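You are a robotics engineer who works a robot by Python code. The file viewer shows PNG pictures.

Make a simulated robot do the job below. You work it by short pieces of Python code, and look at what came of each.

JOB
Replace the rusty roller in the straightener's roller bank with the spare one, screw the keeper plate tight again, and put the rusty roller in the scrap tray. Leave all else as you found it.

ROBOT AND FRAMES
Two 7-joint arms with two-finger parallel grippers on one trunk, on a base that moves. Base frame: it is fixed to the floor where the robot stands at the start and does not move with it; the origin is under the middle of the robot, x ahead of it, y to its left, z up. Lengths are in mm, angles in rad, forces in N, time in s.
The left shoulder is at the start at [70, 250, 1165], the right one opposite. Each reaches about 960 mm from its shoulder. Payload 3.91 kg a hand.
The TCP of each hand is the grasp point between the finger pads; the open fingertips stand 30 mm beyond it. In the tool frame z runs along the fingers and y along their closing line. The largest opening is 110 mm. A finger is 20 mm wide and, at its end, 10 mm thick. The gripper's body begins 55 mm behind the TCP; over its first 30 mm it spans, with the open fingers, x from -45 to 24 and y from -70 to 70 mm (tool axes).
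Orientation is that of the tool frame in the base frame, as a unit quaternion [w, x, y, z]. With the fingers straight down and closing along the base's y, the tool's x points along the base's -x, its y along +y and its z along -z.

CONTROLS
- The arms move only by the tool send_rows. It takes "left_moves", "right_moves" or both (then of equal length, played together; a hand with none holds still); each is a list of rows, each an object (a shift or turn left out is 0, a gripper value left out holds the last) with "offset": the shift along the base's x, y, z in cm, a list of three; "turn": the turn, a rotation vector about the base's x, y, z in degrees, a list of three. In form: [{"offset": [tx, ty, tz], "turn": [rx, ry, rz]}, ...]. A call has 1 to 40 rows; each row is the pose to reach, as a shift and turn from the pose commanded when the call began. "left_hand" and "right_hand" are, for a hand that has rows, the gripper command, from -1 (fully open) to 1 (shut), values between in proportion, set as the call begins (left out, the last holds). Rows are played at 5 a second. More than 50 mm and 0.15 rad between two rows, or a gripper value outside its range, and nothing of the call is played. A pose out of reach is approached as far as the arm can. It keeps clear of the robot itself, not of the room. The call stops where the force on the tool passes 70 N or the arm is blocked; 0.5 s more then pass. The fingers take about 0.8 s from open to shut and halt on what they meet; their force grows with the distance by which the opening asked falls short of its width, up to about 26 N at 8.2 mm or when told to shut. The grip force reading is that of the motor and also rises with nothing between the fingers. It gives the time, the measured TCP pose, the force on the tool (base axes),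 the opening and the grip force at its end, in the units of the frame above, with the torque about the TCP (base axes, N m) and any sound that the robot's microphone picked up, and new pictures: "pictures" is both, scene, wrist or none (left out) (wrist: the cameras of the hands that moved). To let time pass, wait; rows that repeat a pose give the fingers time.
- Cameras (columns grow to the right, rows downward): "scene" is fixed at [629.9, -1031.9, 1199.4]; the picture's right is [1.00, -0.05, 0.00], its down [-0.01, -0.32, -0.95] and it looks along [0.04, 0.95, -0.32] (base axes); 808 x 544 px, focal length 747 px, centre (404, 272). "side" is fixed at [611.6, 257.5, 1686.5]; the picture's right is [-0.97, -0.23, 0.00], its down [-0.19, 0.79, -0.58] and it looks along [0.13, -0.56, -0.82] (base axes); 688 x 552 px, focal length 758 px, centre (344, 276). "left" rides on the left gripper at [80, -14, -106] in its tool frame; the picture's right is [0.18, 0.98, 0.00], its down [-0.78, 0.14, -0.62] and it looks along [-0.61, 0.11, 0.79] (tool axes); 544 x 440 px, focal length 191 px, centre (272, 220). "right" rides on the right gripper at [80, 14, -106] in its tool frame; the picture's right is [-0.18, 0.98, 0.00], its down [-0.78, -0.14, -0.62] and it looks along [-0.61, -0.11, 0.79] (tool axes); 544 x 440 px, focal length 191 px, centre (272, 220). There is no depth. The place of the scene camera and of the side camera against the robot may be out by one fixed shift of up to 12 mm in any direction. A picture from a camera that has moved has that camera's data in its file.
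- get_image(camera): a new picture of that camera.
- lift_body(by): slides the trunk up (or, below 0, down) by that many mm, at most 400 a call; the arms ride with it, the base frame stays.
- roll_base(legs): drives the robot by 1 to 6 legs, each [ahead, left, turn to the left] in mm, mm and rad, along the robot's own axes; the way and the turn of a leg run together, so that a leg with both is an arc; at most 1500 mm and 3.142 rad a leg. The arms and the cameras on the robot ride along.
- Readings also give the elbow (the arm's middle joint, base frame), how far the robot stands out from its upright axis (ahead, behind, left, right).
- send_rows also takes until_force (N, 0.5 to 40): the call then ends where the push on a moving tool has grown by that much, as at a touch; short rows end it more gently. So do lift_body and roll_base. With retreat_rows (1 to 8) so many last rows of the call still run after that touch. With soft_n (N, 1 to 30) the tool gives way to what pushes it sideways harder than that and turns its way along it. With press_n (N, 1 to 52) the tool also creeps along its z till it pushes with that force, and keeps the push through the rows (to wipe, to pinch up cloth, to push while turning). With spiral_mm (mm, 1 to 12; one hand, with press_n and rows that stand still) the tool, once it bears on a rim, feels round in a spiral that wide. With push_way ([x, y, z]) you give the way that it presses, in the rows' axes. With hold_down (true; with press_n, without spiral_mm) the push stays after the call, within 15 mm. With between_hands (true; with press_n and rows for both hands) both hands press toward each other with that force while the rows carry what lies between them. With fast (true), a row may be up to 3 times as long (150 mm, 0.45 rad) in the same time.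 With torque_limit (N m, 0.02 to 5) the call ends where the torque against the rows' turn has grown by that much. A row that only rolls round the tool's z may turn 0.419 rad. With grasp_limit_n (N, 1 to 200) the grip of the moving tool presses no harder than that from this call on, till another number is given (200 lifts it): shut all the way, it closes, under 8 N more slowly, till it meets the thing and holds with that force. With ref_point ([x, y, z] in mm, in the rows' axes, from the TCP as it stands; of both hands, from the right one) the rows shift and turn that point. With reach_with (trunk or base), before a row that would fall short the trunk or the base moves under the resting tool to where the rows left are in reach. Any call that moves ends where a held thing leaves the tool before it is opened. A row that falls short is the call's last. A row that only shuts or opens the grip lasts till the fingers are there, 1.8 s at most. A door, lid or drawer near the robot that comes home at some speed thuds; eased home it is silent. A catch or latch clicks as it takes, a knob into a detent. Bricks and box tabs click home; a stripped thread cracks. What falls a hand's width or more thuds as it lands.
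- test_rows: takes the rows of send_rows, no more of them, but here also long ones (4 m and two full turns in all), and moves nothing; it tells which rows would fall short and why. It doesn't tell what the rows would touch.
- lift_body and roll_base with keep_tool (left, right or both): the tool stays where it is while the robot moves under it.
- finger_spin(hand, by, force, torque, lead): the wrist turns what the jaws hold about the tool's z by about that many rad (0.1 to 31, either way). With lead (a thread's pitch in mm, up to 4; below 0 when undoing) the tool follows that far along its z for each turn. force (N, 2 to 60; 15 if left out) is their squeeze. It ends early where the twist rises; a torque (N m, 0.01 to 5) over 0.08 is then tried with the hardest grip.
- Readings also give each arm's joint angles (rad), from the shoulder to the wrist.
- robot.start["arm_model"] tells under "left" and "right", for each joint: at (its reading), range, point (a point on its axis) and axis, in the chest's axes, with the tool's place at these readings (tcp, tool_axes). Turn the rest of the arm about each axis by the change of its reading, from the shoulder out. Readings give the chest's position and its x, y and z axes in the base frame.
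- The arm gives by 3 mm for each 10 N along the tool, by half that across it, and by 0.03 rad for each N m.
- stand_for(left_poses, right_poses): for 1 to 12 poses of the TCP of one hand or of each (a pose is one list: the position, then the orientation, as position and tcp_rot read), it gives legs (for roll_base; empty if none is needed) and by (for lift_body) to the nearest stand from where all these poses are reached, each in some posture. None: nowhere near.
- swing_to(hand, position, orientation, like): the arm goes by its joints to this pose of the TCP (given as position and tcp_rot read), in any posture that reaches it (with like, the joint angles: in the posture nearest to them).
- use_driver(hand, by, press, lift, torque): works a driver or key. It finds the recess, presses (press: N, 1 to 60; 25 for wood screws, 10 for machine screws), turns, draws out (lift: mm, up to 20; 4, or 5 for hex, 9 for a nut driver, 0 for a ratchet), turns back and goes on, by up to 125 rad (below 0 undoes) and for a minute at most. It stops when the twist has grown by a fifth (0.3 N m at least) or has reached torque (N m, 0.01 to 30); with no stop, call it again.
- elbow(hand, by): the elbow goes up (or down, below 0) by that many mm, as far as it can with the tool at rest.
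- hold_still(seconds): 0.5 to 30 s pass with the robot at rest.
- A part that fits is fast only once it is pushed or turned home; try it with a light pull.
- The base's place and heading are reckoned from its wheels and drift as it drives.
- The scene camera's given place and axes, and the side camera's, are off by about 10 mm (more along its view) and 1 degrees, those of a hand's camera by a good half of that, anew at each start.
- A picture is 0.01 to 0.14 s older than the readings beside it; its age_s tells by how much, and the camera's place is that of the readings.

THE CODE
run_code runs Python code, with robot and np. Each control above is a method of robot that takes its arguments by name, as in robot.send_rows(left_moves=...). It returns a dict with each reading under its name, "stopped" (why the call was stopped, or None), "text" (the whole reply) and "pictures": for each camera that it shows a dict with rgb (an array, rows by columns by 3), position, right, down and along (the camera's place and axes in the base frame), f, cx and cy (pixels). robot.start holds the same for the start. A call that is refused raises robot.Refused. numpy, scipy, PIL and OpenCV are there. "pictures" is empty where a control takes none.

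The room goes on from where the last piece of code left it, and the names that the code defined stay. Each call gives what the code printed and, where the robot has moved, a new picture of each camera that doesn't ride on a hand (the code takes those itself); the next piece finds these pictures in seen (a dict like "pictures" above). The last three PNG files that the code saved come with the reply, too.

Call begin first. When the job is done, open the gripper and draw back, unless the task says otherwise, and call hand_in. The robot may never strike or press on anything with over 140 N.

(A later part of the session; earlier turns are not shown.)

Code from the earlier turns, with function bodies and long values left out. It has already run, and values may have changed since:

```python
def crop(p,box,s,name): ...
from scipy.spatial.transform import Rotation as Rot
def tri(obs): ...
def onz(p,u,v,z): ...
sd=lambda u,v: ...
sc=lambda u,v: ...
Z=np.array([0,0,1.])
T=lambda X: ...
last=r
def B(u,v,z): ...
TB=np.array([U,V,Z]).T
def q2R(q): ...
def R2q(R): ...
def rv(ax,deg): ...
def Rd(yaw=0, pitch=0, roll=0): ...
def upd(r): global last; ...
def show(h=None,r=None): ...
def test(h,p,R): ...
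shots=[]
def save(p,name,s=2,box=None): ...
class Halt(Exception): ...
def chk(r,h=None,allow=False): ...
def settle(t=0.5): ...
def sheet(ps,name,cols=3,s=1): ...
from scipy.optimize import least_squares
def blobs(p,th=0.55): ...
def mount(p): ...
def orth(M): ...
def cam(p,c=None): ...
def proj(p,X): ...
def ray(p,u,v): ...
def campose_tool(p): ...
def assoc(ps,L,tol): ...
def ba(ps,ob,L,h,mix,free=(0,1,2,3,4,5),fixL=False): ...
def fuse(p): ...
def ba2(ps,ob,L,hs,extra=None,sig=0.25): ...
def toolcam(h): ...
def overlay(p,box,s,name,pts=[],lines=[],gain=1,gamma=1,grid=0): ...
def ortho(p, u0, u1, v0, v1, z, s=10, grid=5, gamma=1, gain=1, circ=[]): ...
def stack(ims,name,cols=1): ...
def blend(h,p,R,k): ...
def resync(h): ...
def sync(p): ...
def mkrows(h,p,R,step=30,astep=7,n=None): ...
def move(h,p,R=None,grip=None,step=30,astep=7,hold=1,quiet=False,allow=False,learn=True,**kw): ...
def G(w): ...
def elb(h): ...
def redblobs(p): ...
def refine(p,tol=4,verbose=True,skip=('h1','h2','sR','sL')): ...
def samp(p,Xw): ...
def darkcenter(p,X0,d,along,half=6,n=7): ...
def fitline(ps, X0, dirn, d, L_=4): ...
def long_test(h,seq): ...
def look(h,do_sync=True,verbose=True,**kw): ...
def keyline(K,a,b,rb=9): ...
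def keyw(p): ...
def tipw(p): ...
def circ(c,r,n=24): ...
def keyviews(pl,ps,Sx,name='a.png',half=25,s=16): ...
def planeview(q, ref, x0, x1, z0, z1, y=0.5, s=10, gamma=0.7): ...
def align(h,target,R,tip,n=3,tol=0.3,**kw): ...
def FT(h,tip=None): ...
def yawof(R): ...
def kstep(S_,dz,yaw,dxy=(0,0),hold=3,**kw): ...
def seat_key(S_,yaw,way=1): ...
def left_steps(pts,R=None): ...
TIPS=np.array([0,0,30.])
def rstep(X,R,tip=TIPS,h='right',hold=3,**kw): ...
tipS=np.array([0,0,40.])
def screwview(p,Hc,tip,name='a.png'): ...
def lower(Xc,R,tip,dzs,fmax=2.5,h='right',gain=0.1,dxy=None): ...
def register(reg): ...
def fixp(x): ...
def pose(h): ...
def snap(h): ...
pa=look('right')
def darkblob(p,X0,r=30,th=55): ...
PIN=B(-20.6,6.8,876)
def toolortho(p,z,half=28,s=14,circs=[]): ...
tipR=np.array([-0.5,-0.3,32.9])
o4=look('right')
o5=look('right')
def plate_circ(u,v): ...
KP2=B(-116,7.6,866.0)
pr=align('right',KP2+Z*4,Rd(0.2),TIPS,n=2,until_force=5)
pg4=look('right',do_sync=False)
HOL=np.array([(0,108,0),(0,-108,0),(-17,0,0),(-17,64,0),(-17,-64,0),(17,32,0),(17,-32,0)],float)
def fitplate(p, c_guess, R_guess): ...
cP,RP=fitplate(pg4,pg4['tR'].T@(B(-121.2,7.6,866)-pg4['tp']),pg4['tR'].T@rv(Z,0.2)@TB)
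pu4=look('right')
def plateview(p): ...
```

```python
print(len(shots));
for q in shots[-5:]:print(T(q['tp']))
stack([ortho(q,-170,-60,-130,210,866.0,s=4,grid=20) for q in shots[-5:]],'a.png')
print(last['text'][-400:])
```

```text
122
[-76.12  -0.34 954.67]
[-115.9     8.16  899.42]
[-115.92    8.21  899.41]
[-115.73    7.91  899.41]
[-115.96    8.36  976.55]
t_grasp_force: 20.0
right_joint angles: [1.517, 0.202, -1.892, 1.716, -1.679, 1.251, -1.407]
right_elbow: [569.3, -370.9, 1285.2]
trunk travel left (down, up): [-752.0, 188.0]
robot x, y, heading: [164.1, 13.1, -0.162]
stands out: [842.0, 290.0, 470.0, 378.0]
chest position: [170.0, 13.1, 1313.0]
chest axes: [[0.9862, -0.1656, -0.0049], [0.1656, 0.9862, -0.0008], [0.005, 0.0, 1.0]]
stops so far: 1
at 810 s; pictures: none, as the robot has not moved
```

View /workdir/runs/start0/a.png

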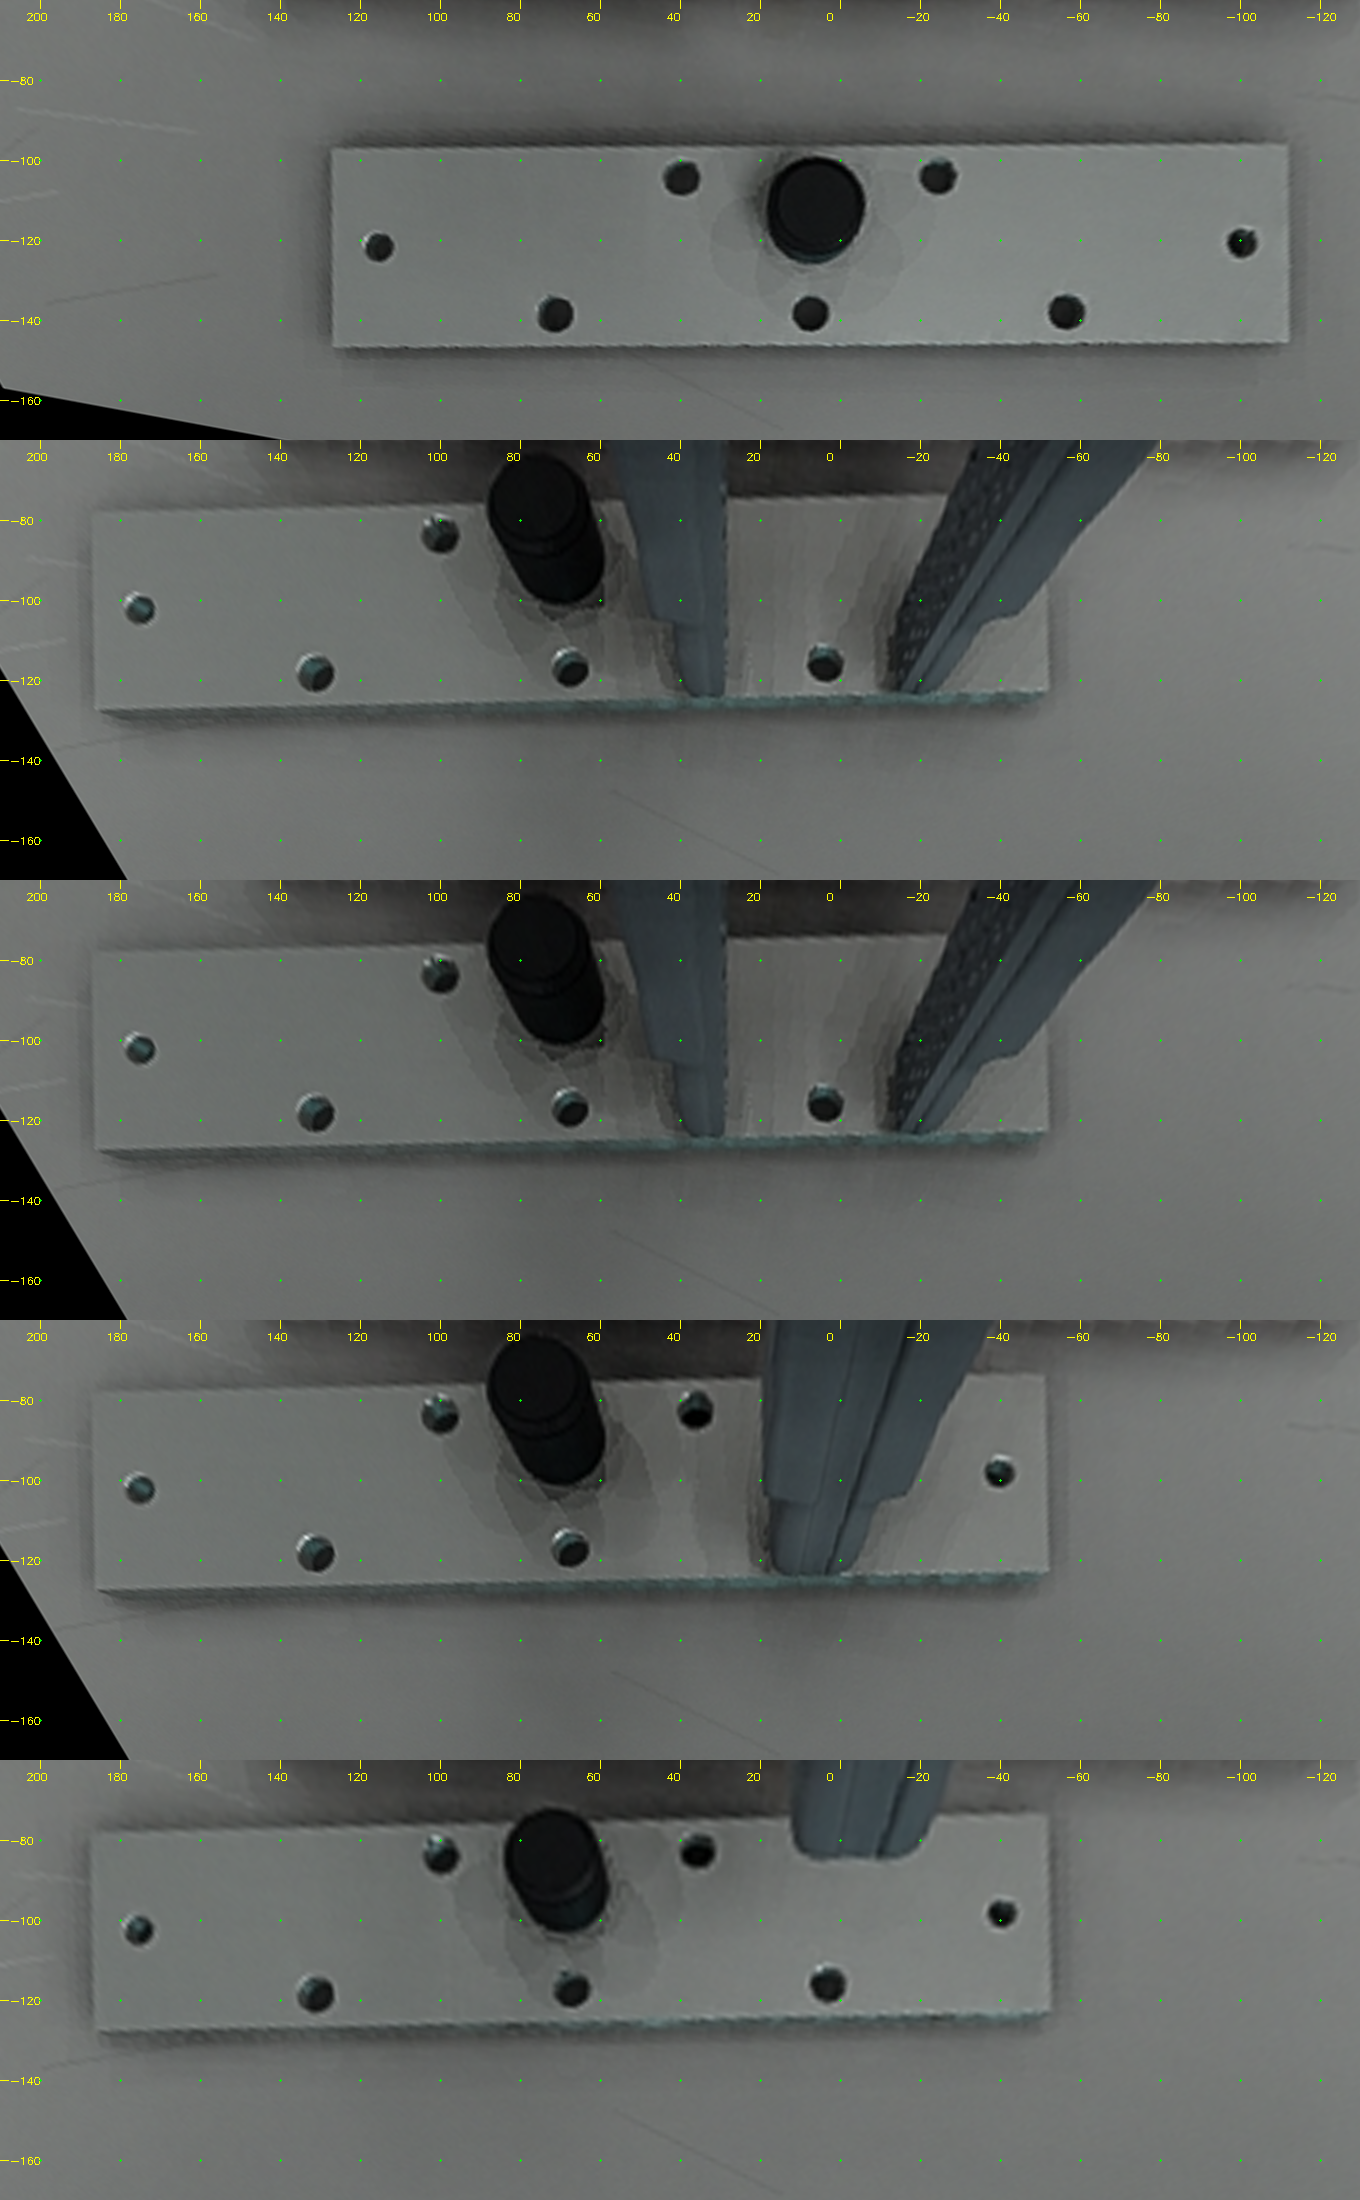

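```python
KP2=B(-95.1,67.7,866.0);yp=1.09
move('right',KP2+Z*100,Rd(yp),quiet=True,grip=G(40))
move('right',KP2+Z*62,Rd(yp),quiet=True)
q=look('right')
pr=align('right',KP2+Z*4,Rd(yp),TIPS,n=2,until_force=5)
stack([ortho(x,-170,-60,-130,210,866.0,s=4,grid=20,circ=[(-102.4,175.4,3.7),(-98.3,-40.4,3.7),(-95.1,67.7,11)]) for x in (q,pr)],'b.png')
```

```text
refined ['r3'] [0.22 0.3  0.27] max 0.03 tcp [-94.03  67.38 927.33]
 align [0.04 0.16 0.3 ] rot [ 0.1   0.03 -0.14] 1
at 815 s; pictures: scene, side, b.png
```

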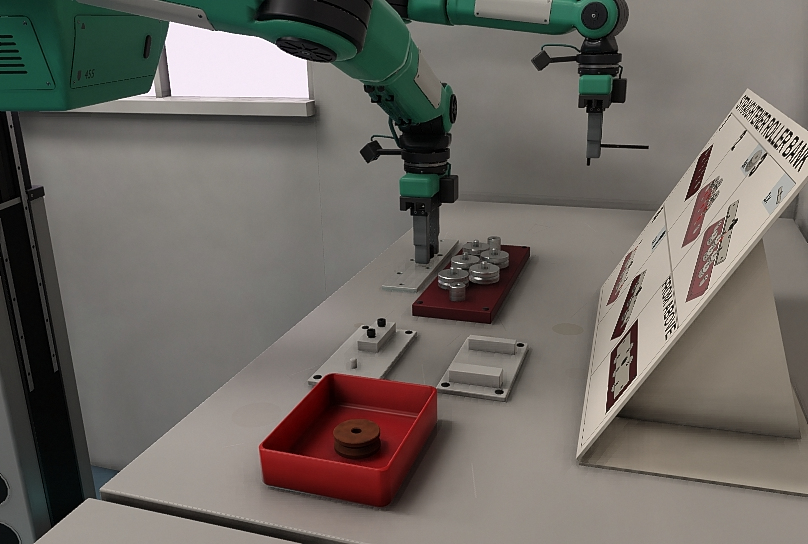

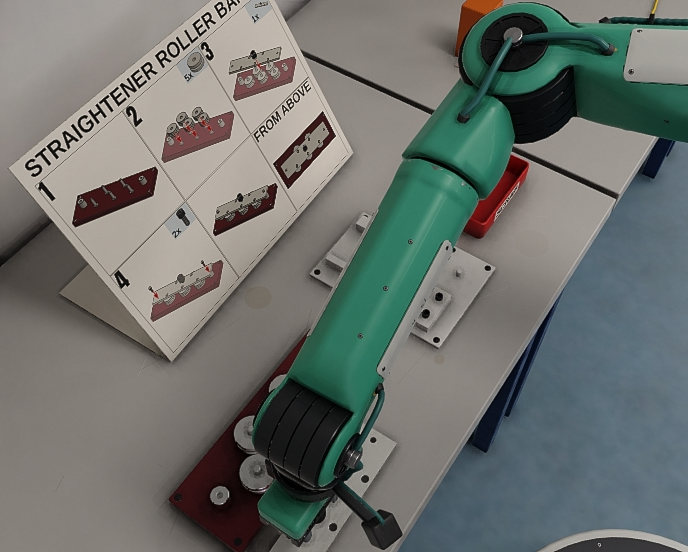

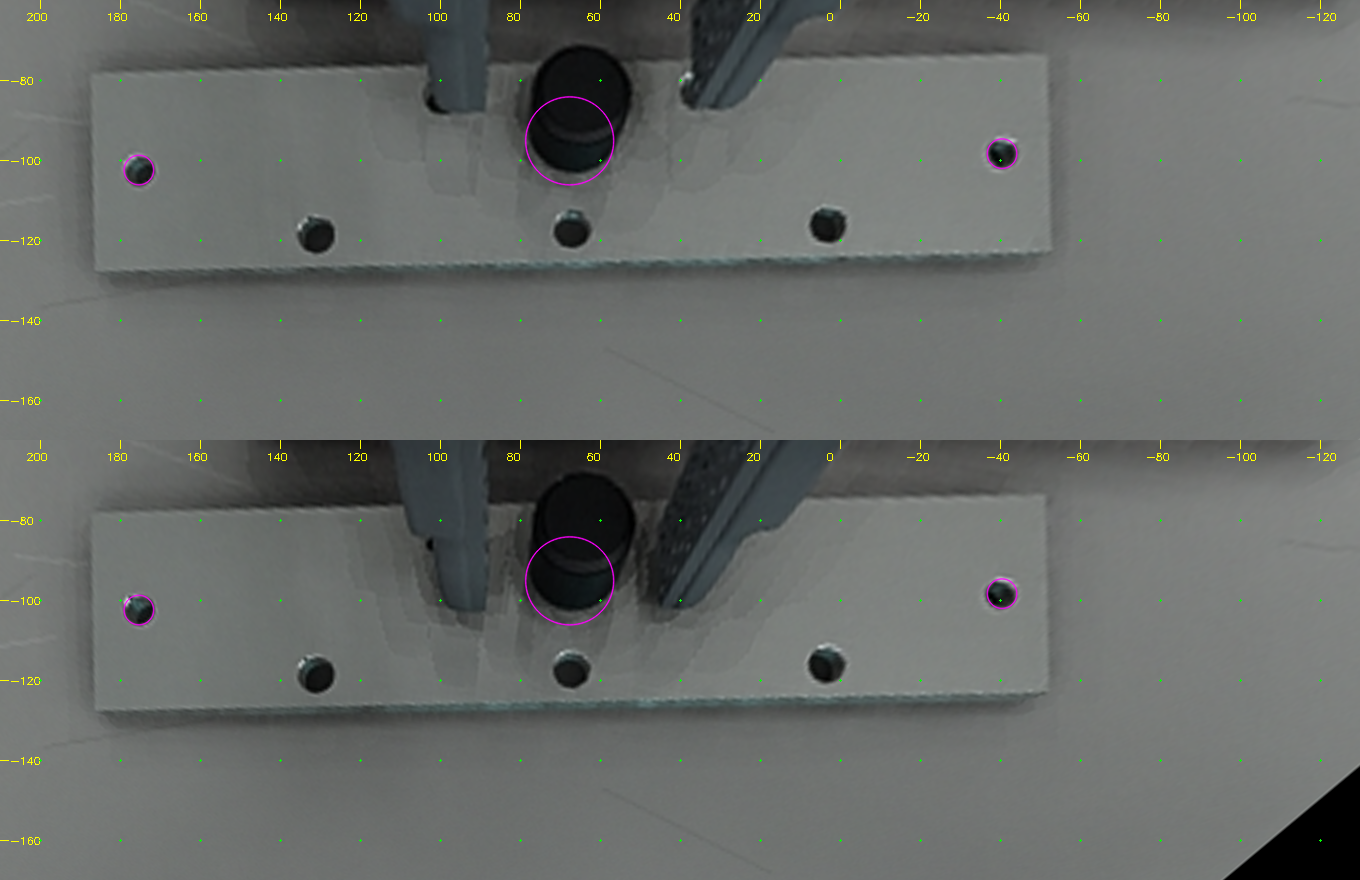

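```python
move('right',None,grip=1,hold=6,learn=False)
if last['right_gripper_width']<18:raise Halt('missed')
pg4=look('right',do_sync=False)
cP,RP=pg4['tR'].T@(B(-100.3,67.6,866)-pg4['tp']),pg4['tR'].T@rv(Z,yp)@TB
for dz in (6,10,25,80):
    F,M=rstep(KP2+Z*dz,Rd(yp),hold=2)
pu4=look('right')
stack([plateview(pg4),plateview(pu4)],'a.png');print(cP)
```

```text
right T [-94.25  66.65 899.7 ] z [-0. -0. -1.] x [-1.   -0.01  0.  ] F [ 0.01  0.54 -0.4 ] M [ 0.19 -0.05  0.02] w 20.8 g 26.4 q [ 1.38  0.04 -1.92  1.41 -1.71  1.19 -1.52]
["right joints allow a turn about the tool's z of: [5.061, -1.396]", 'stops so far: 1']
refined ['r3'] [ 0.53 -0.7   0.25] max 0.04 tcp [-94.78  67.83 900.38]
to [-95.1  67.7 872. ] F [ 0.07 -0.32 -2.05] M [ 0.01  0.03 -0.01] at [-94.65  68.26 869.9 ] w 20.8 []
to [-95.1  67.7 876. ] F [-0.02  0.06 -1.99] M [-0.   -0.   -0.03] at [-94.85  67.96 875.3 ] w 20.8 []
to [-95.1  67.7 891. ] F [ 0.02 -0.23 -2.11] M [ 0.04 -0.01  0.  ] at [-94.62  69.02 890.5 ] w 20.8 []
to [-95.1  67.7 946. ] F [ 0.11  0.13 -1.47] M [ 0.03 -0.03  0.02] at [-93.88  67.38 945.1 ] w 20.8 []
refined ['kb3', 'sb3'] [-0.41 -0.59  0.61] max 0.08 tcp [-94.63  67.6  975.37]
[ 5.47 -0.16 34.39]
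at 821 s; pictures: scene, side, a.png
```

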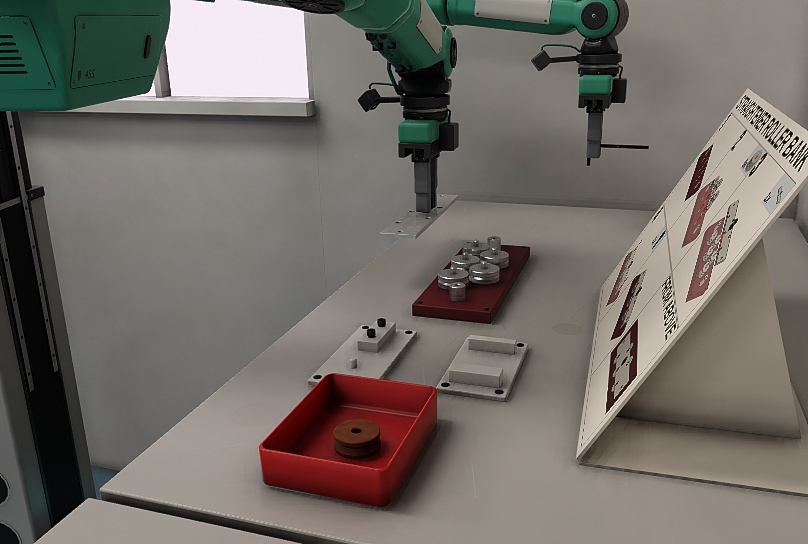

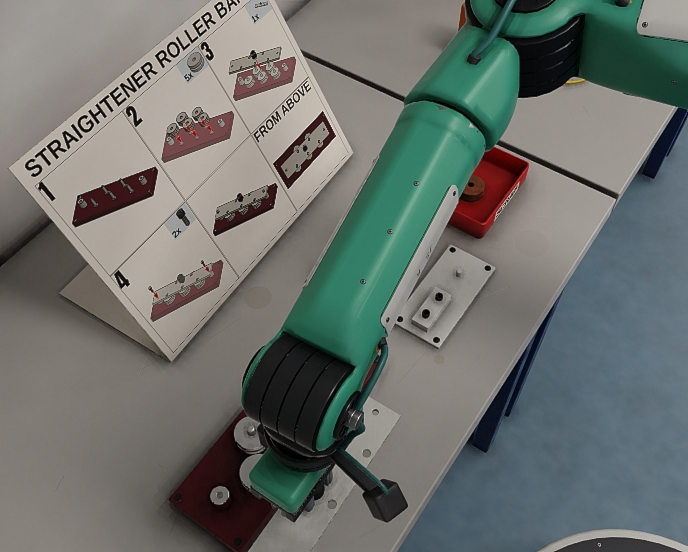

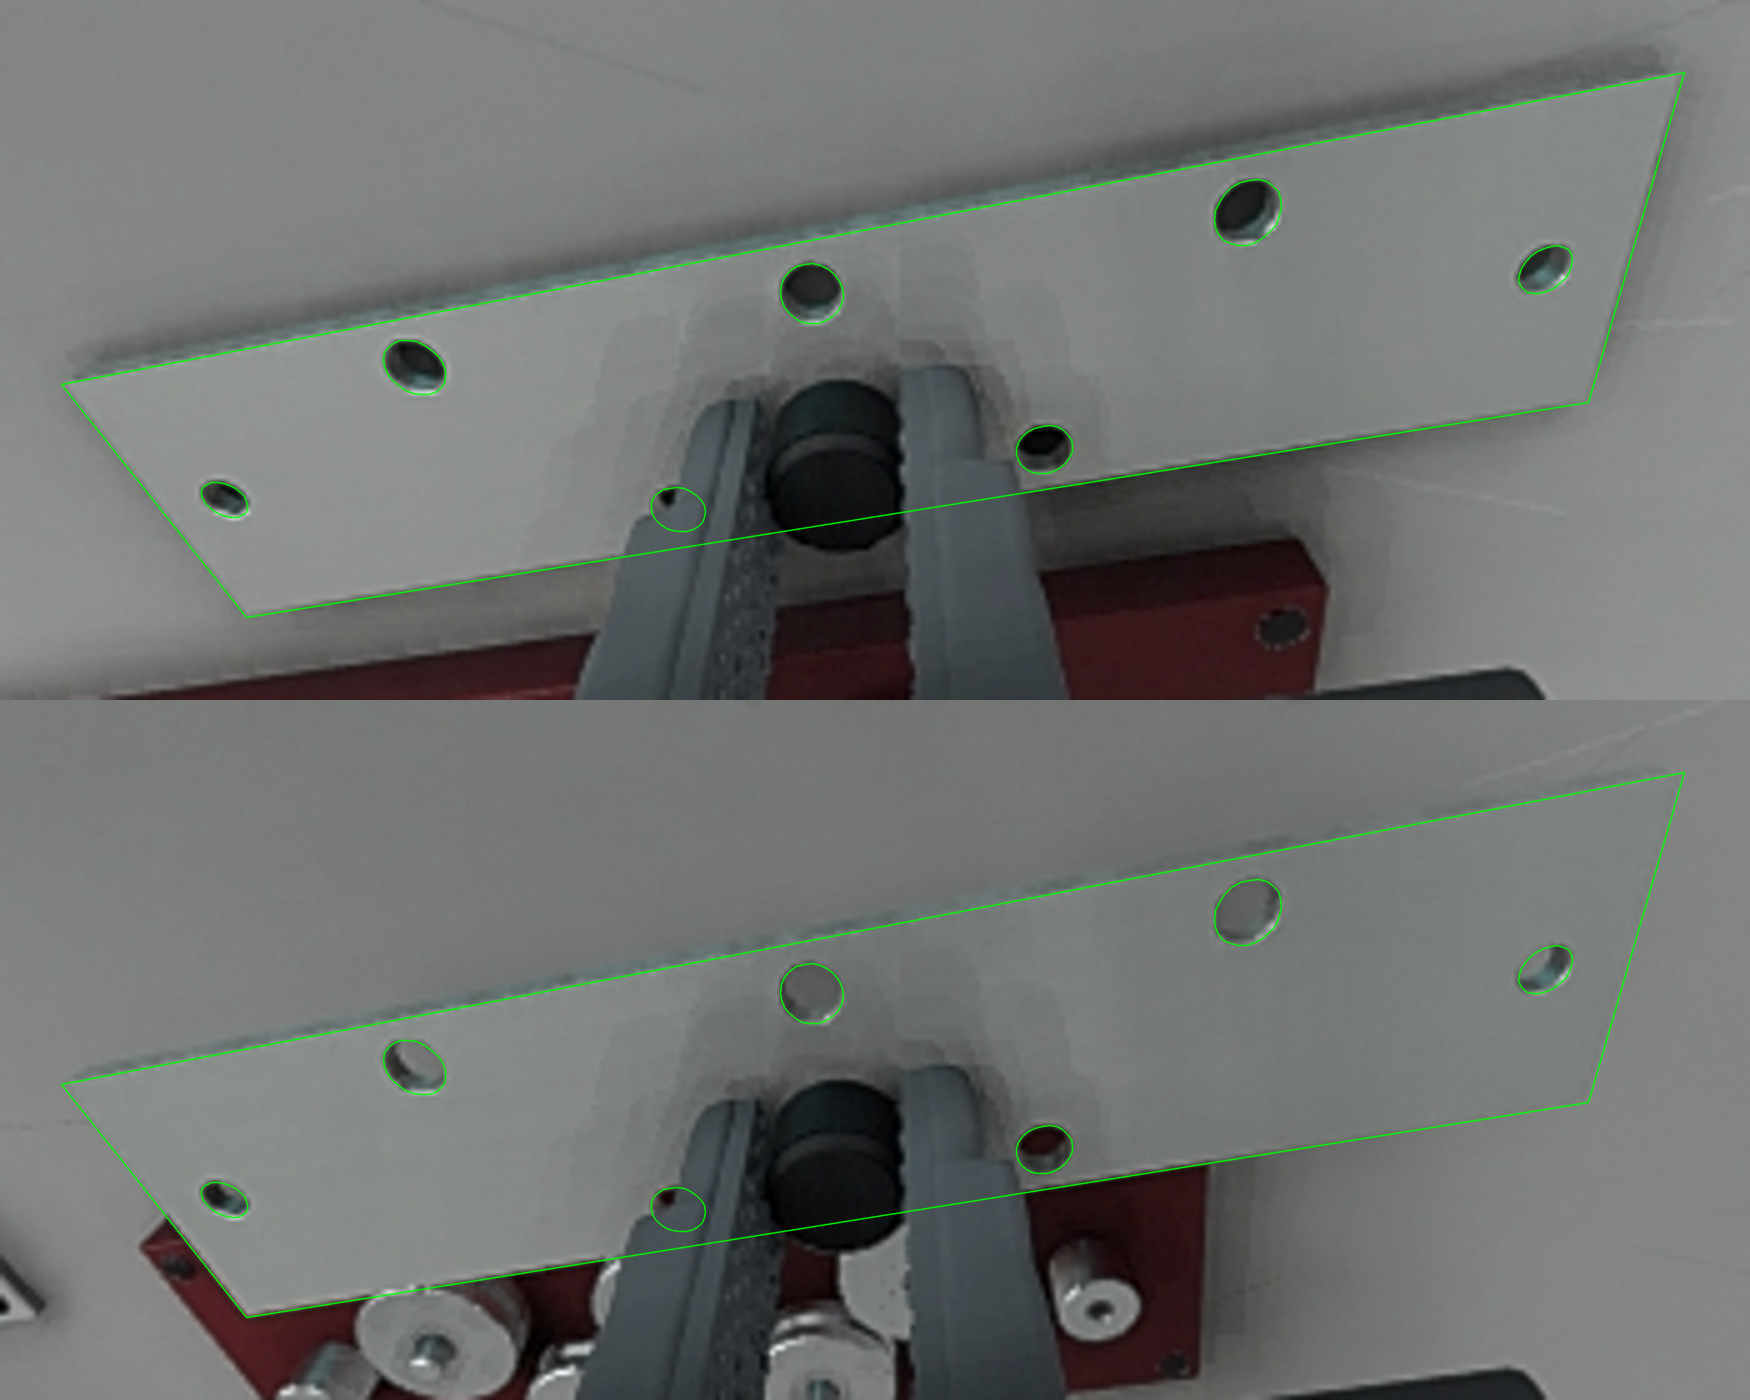

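```python
PC=B(-3.6,6.8,900.7);Rp=orth(TB@RP.T)
move('right',PC+Z*40-Rp@cP,Rp,quiet=True,step=20)
pr=align('right',PC+Z*11,Rp,cP,n=4,tol=.35)
dz,F,dxy=lower(PC,Rp,cP,(9,7.5,6,4.5,3,1.5,0.3,-0.8,-2),fmax=1.5,gain=0.1)
pr=look('right',do_sync=False);print(T(pr['tp']+pr['tR']@cP))
stack([plateview(pr)],'a.png')
```

```text
align [0.11 0.37 0.96] rot [-0.22  0.12  0.18] 5
 align [ 0.04 -1.27  0.29] rot [ 0.4  -0.18 -0.33] 5
 align [-0.37  1.21 -0.41] rot [-0.18 -0.31  0.19] 5
 align [-0.16 -0.76 -0.73] rot [0.06 0.38 0.18] 5
to [ -3.6   6.8 909.7] F [ 0.08  0.23 -2.1 ] M [ 0.02 -0.02 -0.01] at [ -4.13   6.76 910.01] w 20.8 []
to [ -3.6   6.8 908.2] F [-0.09  0.15 -1.69] M [-0.05  0.    0.02] at [ -2.91   7.03 909.22] w 20.8 []
to [ -3.6   6.8 906.7] F [ 0.04  0.01 -2.12] M [ 0.   -0.02  0.01] at [ -3.26   7.65 907.32] w 20.8 []
to [ -3.6   6.8 905.2] F [-0.56 -0.66 -1.4 ] M [ 0.02 -0.    0.05] at [ -2.2    7.16 907.02] w 20.8 []
to [ -3.66   6.73 903.7 ] F [-0.38 -0.22 -2.15] M [ 0.01 -0.02  0.04] at [ -4.09   8.6  905.31] w 20.8 []
to [ -3.66   6.73 902.2 ] F [ 0.87 -0.07 -2.16] M [-0.1   0.02  0.05] at [ -3.69   7.69 902.6 ] w 20.8 []
to [ -3.57   6.73 901.  ] F [-0.15  0.1  -1.87] M [ 0.02 -0.02  0.01] at [ -3.78   7.33 902.32] w 20.8 []
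to [ -3.57   6.73 899.9 ] F [-0.05 -0.49  0.32] M [-0.04 -0.03  0.06] at [ -3.83   6.73 901.81] w 20.8 []
to [ -3.57   6.73 898.7 ] F [ 1.84 -1.    2.15] M [-0.1   0.02  0.05] at [ -3.9    6.87 901.8 ] w 20.8 []
refined ['kb2', 'kb3', 'sb3', 'r1', 'r3'] [ 0.05 -0.33  0.18] max 0.1 tcp [  1.92   7.15 935.64]
[ -3.52   7.08 901.24]
at 837 s; pictures: scene, side, a.png
```

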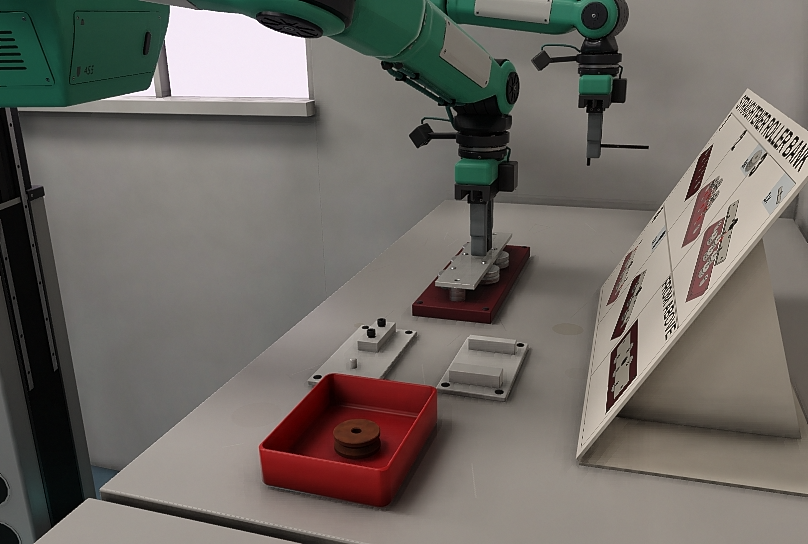

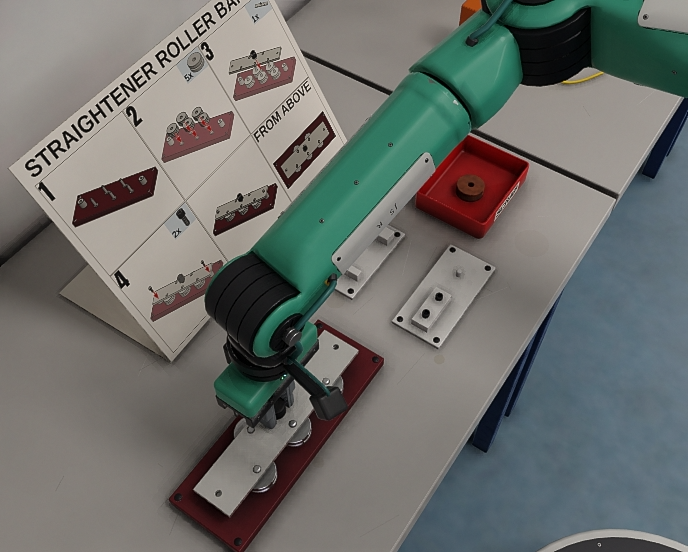

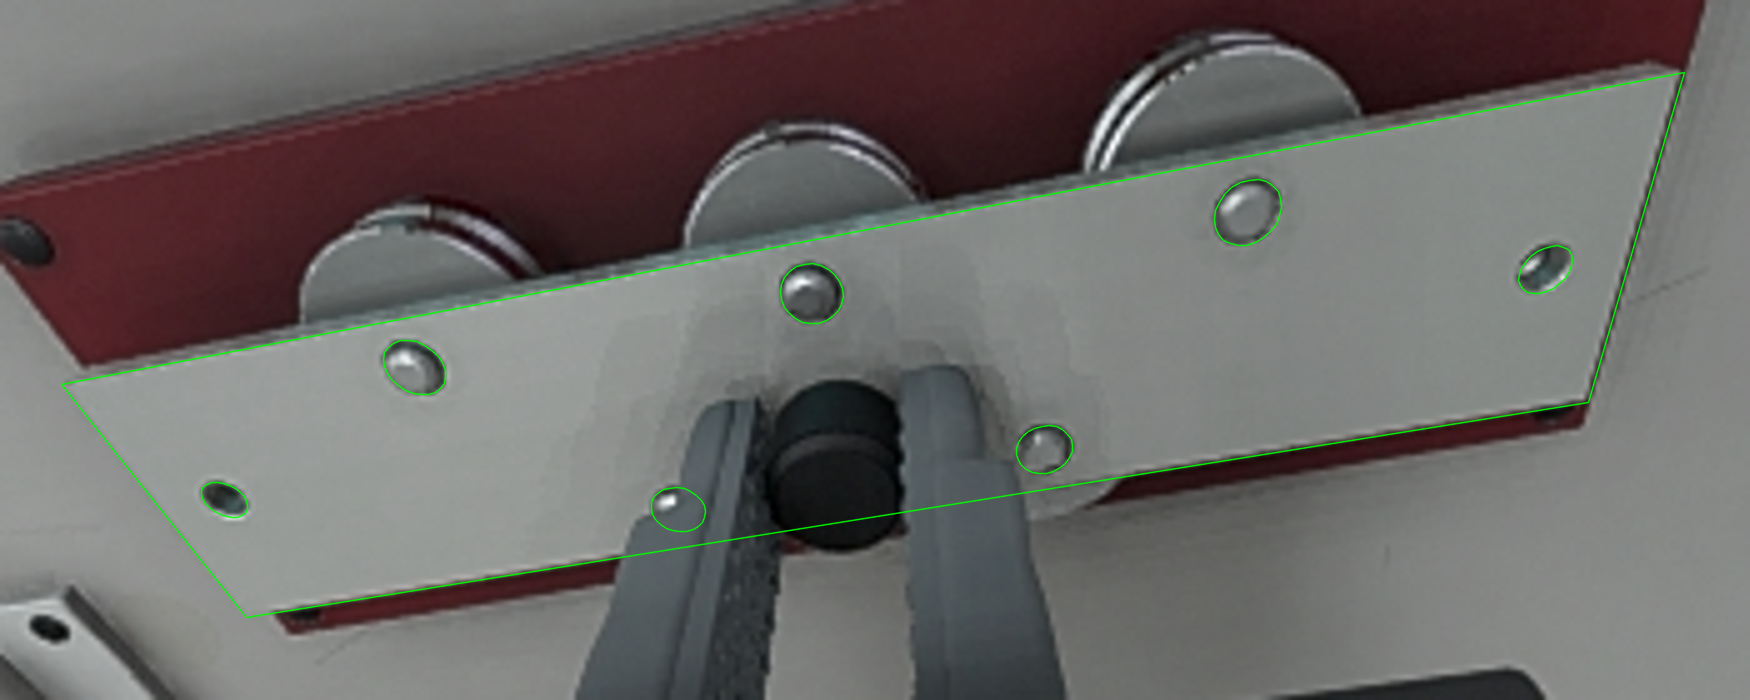

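```python
rstep(PC+Z*(-0.8),Rp,cP,hold=1)
move('right',None,grip=G(40),hold=4,learn=False,quiet=True)
move('right',B(1.6,6.8,985),Rd(0),quiet=True,step=15)
move('right',B(40,-10,985),Rd(0),quiet=True)
pb=look('right')
move('right',B(72,95,975),Rd(0),quiet=True)
hL=look('right')
move('right',B(72,-121,975),Rd(0),quiet=True)
hR=look('right')
move('right',B(10,-248,950),Rd(0),quiet=True,grip=G(20))
hs=look('right')
stack([ortho(x,-55,45,-135,150,900.7,s=5,grid=10,circ=[(-3.6,-101.25,3.3),(-3.55,114.85,3.3)]) for x in (pa,pb)],'a.png')
stack([ortho(hL,-13.5,6.5,105,125,897,s=25,grid=5,circ=[(-3.55,114.85,3.3)]),ortho(hR,-13.5,6.5,-111,-91,897,s=25,grid=5,circ=[(-3.6,-101.25,3.3)]),
 ortho(hs,-74,-54,-222,-202,886,s=25,circ=[(-64.05,-212.4,5)],gamma=.6),ortho(hs,-74,-54,-254,-234,886,s=25,circ=[(-64.1,-244.35,5)],gamma=.6)],'b.png',2)
```

```text
to [ -3.6   6.8 899.9] F [ 0.11 -1.13  1.8 ] M [-0.1  -0.01  0.07] at [ -3.9    6.87 901.8 ] w 20.8 []
refined ['kb1', 'kb2', 'kb3', 'sb3', 'r1', 'r2', 'r3', 'r4'] [-0.12 -0.22  0.62] max 0.23 tcp [ 39.66 -10.01 985.55]
refined ['r4'] [ 0.59 -1.11  0.02] max 0.04 tcp [ 70.51  94.73 975.33]
refined ['kb1', 'kb2', 'kb3', 'sb3', 'r1', 'r2'] [ 0.69 -0.6   0.02] max 0.32 tcp [  72.66 -121.85  974.69]
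refined ['kb1', 'kb2', 'kb3', 'sb1', 'sb2', 'sb3', 'sb4', 'r1', 'r2'] [-0.61 -0.13  0.26] max 0.09 tcp [  11.42 -244.93  949.81]
at 849 s; pictures: scene, side, a.png, b.png
```

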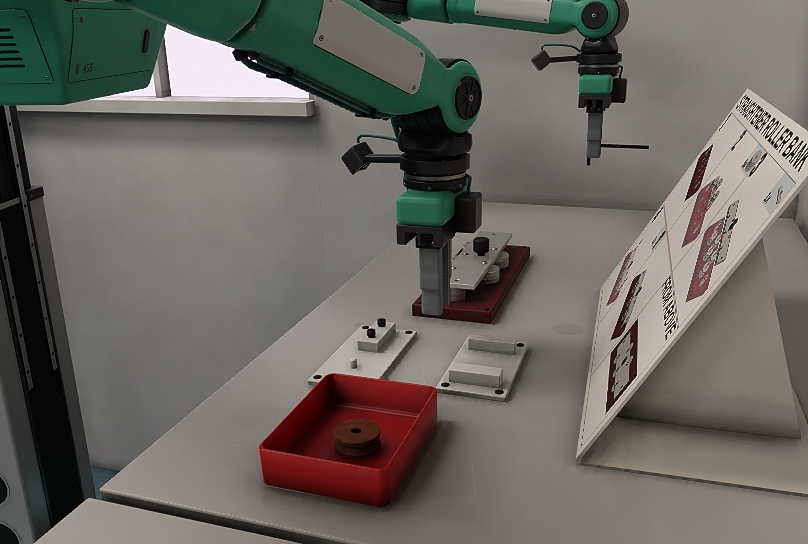

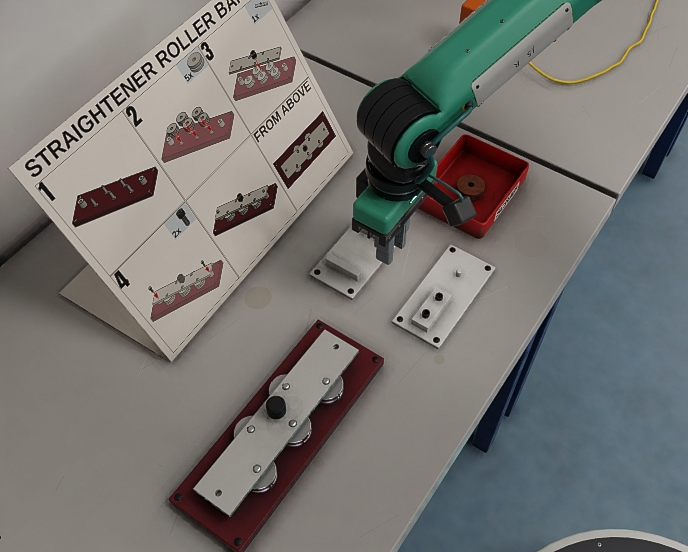

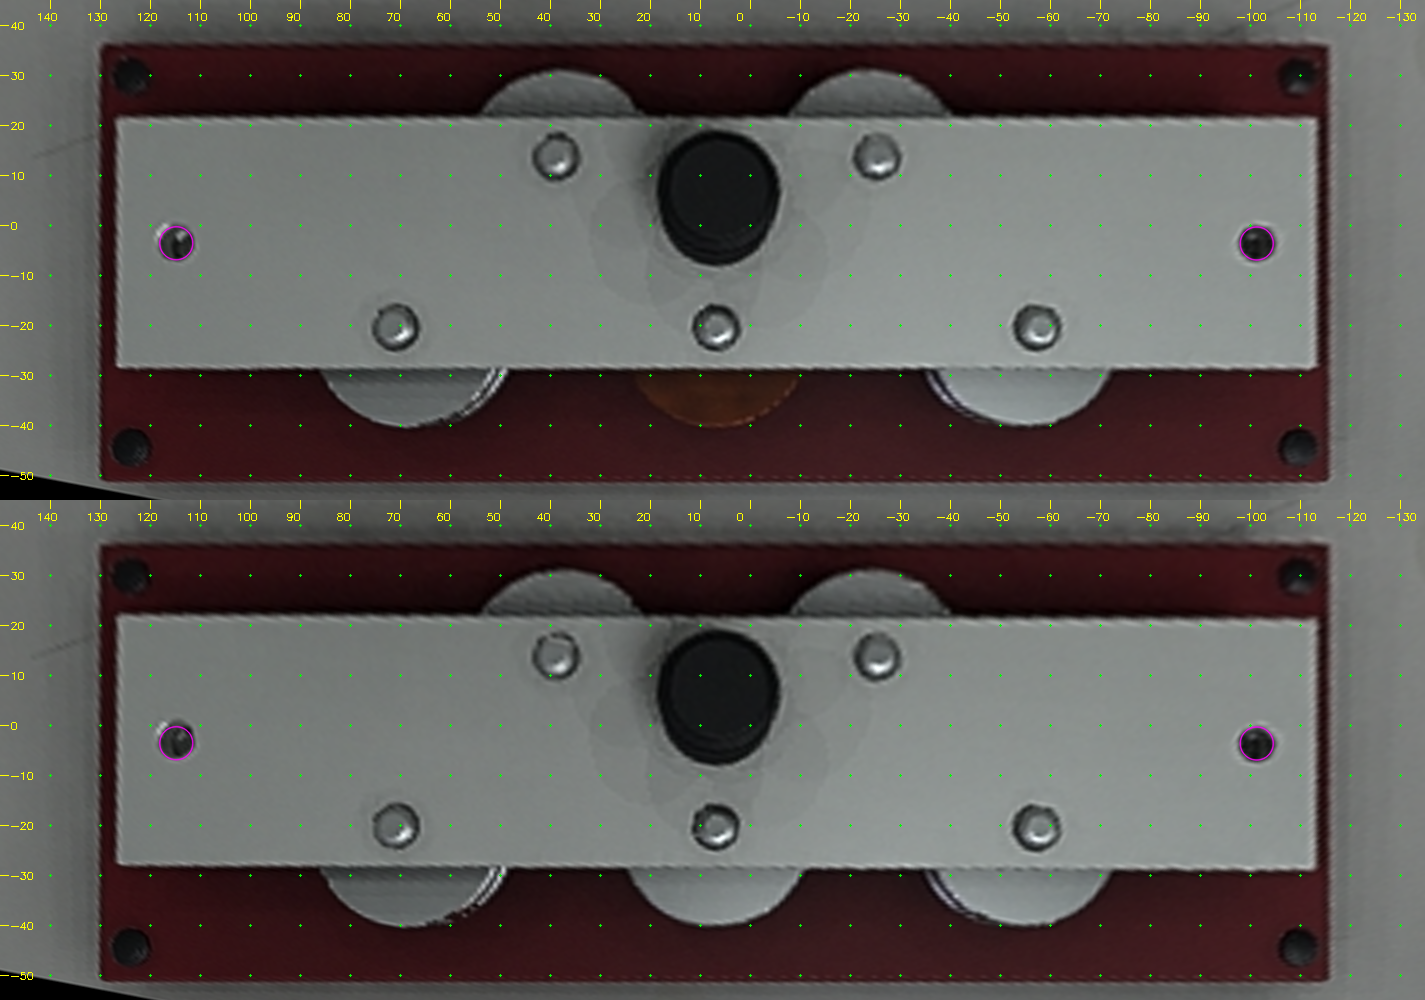

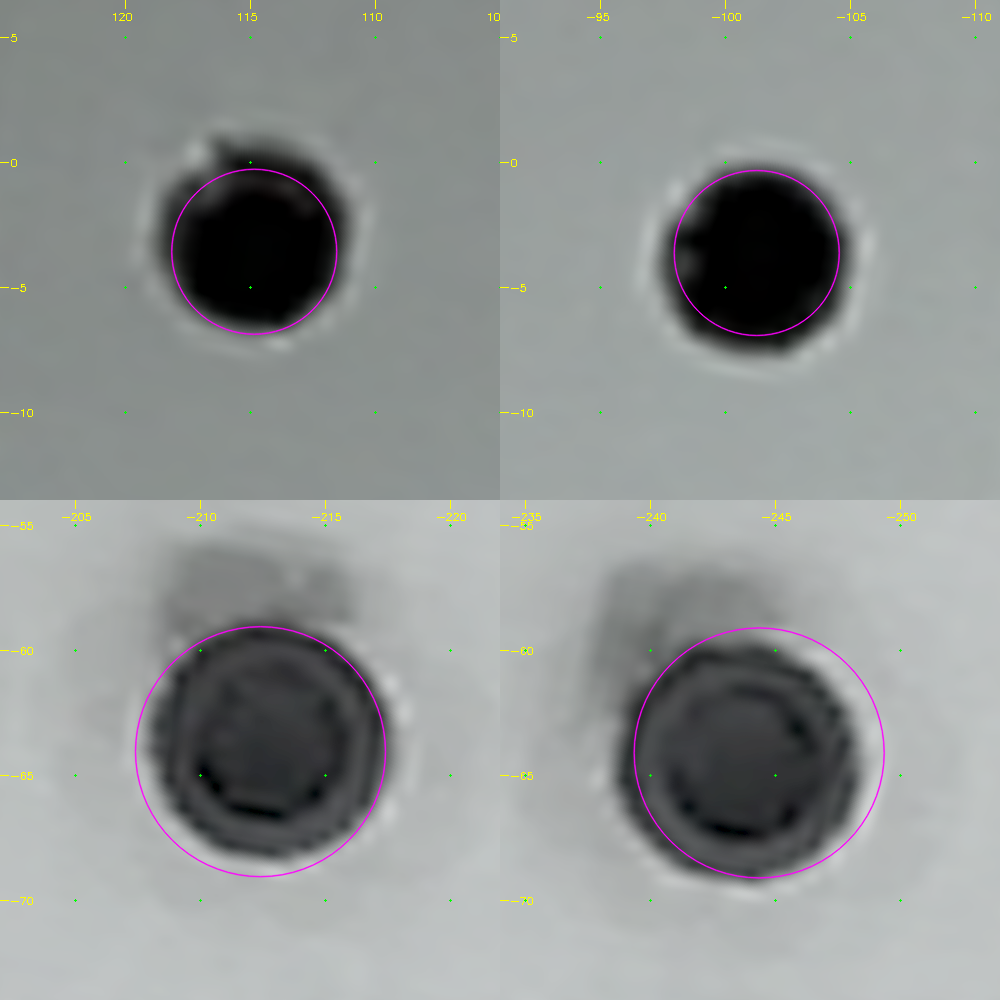

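```python
Hh=B(-63.9,-212.6,879.4)
move('right',Hh+Z*75,Rd(-70),quiet=True)
move('right',Hh+Z*50,Rd(-140),quiet=True)
pr=align('right',Hh+Z*10,Rd(-140),TIPS,n=2)
pr=align('right',Hh,Rd(-140),TIPS,n=3,until_force=4)
overlay(pr,(220,130,320,230),9,'a.png',lines=[proj(cam(pr),circ(Hh+Z*6.6,5))],gamma=.7);
```

```text
align [-0.31 -2.23 -0.62] rot [-0.19  0.3   0.22] 5
 align [ 0.14 -0.27  0.65] rot [-0.02 -0.14 -0.25] 6
 align [-0.79  0.53 -0.3 ] rot [ 0.03 -0.16  0.28] 5
 align [-0.04  0.07  0.11] rot [-0.    0.06 -0.28] 4
at 860 s; pictures: scene, side, a.png
```

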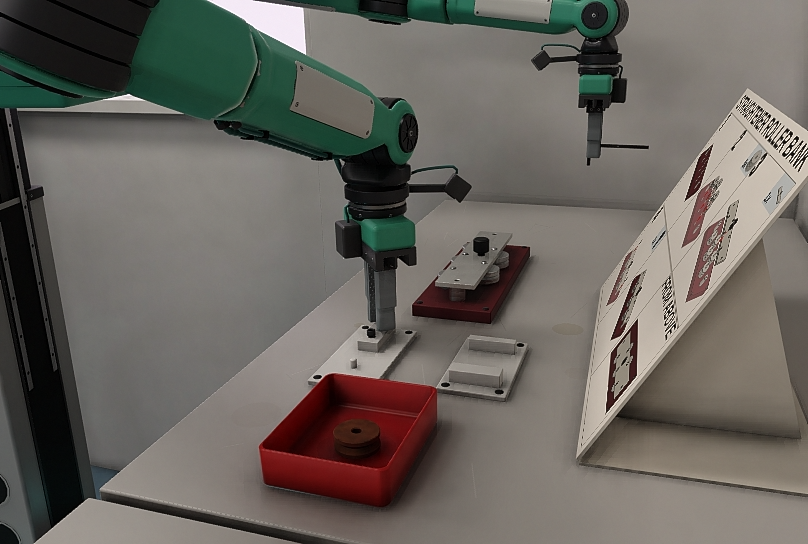

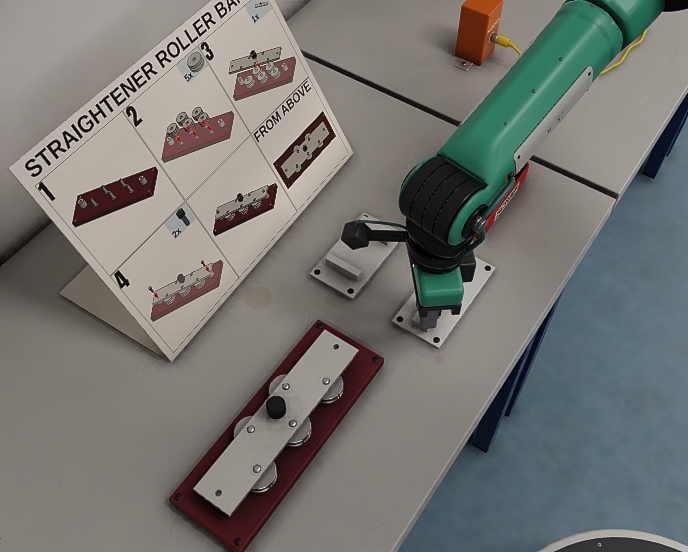

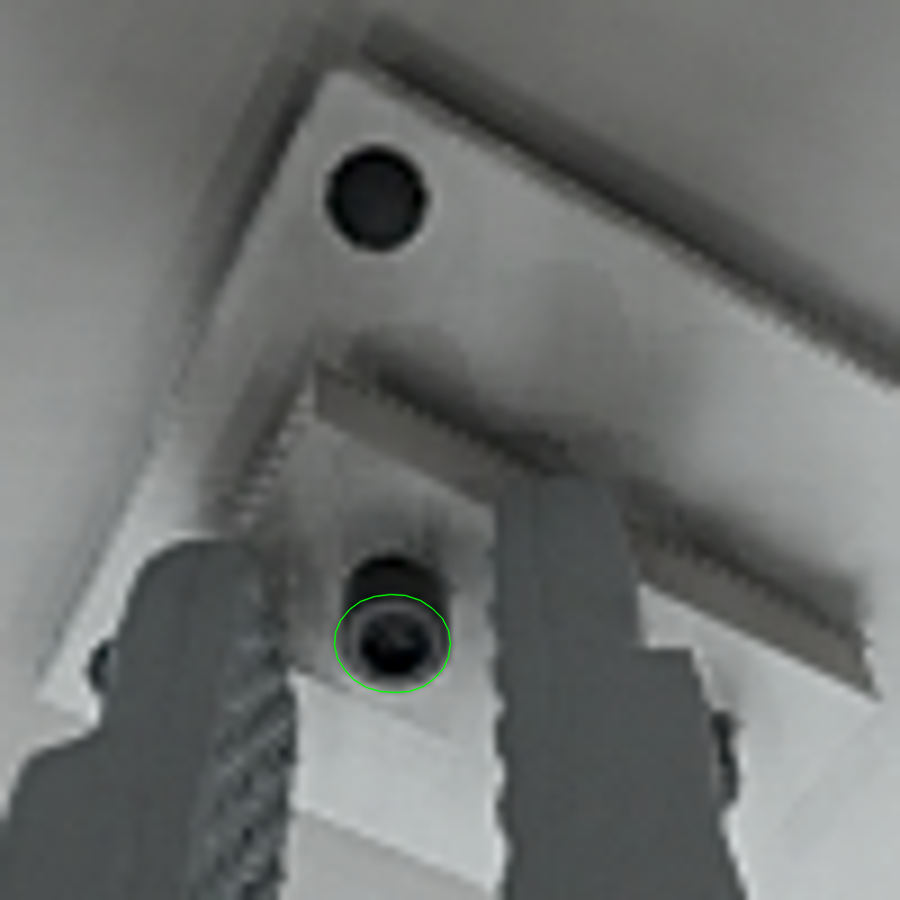

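```python
move('right',None,grip=1,hold=6,learn=False,grasp_limit_n=15)
if not 8<last['right_gripper_width']<10.5:raise Halt('grip')
for dz in (3,8,15,40):
    F,M=rstep(Hh+Z*dz,Rd(-140),hold=1)
    if F[2]<-4:raise Halt('stuck')
move('right',B(-50,-180,1000),Rd(-140),quiet=True)
move('right',B(-4,100,1000),Rd(-90),quiet=True)
HL=B(-3.5,114.85,900.7);HR=B(-3.65,-101.25,900.7)
move('right',HL+Z*65,Rd(-90),quiet=True,step=15)
pr=align('right',HL+Z*8,Rd(-90),tipS,n=3)
a1=screwview(pr,HL,tipS,None)
dz,F,dxy=lower(HL,Rd(-90),tipS,(3,1,-0.5,-2,-3.5,-4.5,-5.5,-6.5,-7.5))
pr=look('right',do_sync=False);print(T(pr['tp']+pr['tR']@TIPS));stack([a1,screwview(pr,HL,tipS,None)],'a.png',2)
```

```text
right T [ -63.94 -214.89  910.2 ] z [-0. -0. -1.] x [ 0.77  0.64 -0.  ] F [ 0.39 -0.17 -0.4 ] M [ 0.01 -0.03 -0.03] w 8.8 g 16.3 q [ 1.29  0.74 -1.8   1.88 -1.92  1.24  0.72]
["right joints allow a turn about the tool's z of: [2.443, -3.84]", 'stops so far: 1']
to [ -63.9 -212.6  882.4] F [ 0.13 -0.06  0.  ] M [-0.01  0.01 -0.04] at [ -64.25 -213.17  883.  ] w 8.8 []
to [ -63.9 -212.6  887.4] F [ 0.72 -0.47  0.1 ] M [ 0.02 -0.01  0.01] at [ -63.41 -212.85  887.4 ] w 8.8 []
to [ -63.9 -212.6  894.4] F [-0.37 -1.    0.2 ] M [0.04 0.   0.01] at [ -63.43 -212.53  894.9 ] w 8.8 []
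to [ -63.9 -212.6  919.4] F [0.7 0.7 0.4] M [-0.02  0.02 -0.01] at [ -64.64 -213.    921.3 ] w 8.8 []
 align [-0.26 -0.02  0.47] rot [ 0.12  0.24 -0.15] 2
to [ -3.5  114.85 903.7 ] F [-0.28 -0.03 -0.24] M [-0.   -0.03 -0.01] at [ -4.51 113.92 902.7 ] w 8.8 []
to [ -3.5  114.85 901.7 ] F [ 0.01 -0.44 -0.5 ] M [0.06 0.03 0.01] at [ -3.99 115.08 901.2 ] w 8.8 []
to [ -3.5  114.85 900.2 ] F [ 0.27 -0.09 -0.15] M [-0.02 -0.03 -0.01] at [ -4.12 114.12 899.1 ] w 8.8 []
to [ -3.5  114.85 898.7 ] F [-0.4   0.02  0.06] M [-0.01  0.    0.02] at [ -4.28 116.36 898.4 ] w 8.8 []
to [ -3.5  114.85 897.2 ] F [2.03 0.22 0.46] M [-0.03 -0.02  0.02] at [ -3.89 115.28 896.8 ] w 8.7 []
to [ -3.3  114.87 896.2 ] F [ 2.85  0.28 -0.14] M [ 0.02  0.11 -0.02] at [ -3.61 115.38 895.8 ] w 8.7 []
to [ -3.01 114.9  895.2 ] F [2.34 0.38 2.49] M [0.02 0.05 0.02] at [ -3.61 115.38 895.8 ] w 9.0 []
to [ -2.78 114.94 894.2 ] F [1.89 0.71 3.13] M [-0.01  0.03 -0.03] at [ -3.72 115.36 895.8 ] w 9.0 []
refined ['r3', 'r4'] [ 0.31 -0.29 -0.33] max 0.06 tcp [ -3.47 114.87 935.41]
[ -3.45 114.84 905.41]
at 879 s; pictures: scene, side, a.png
```

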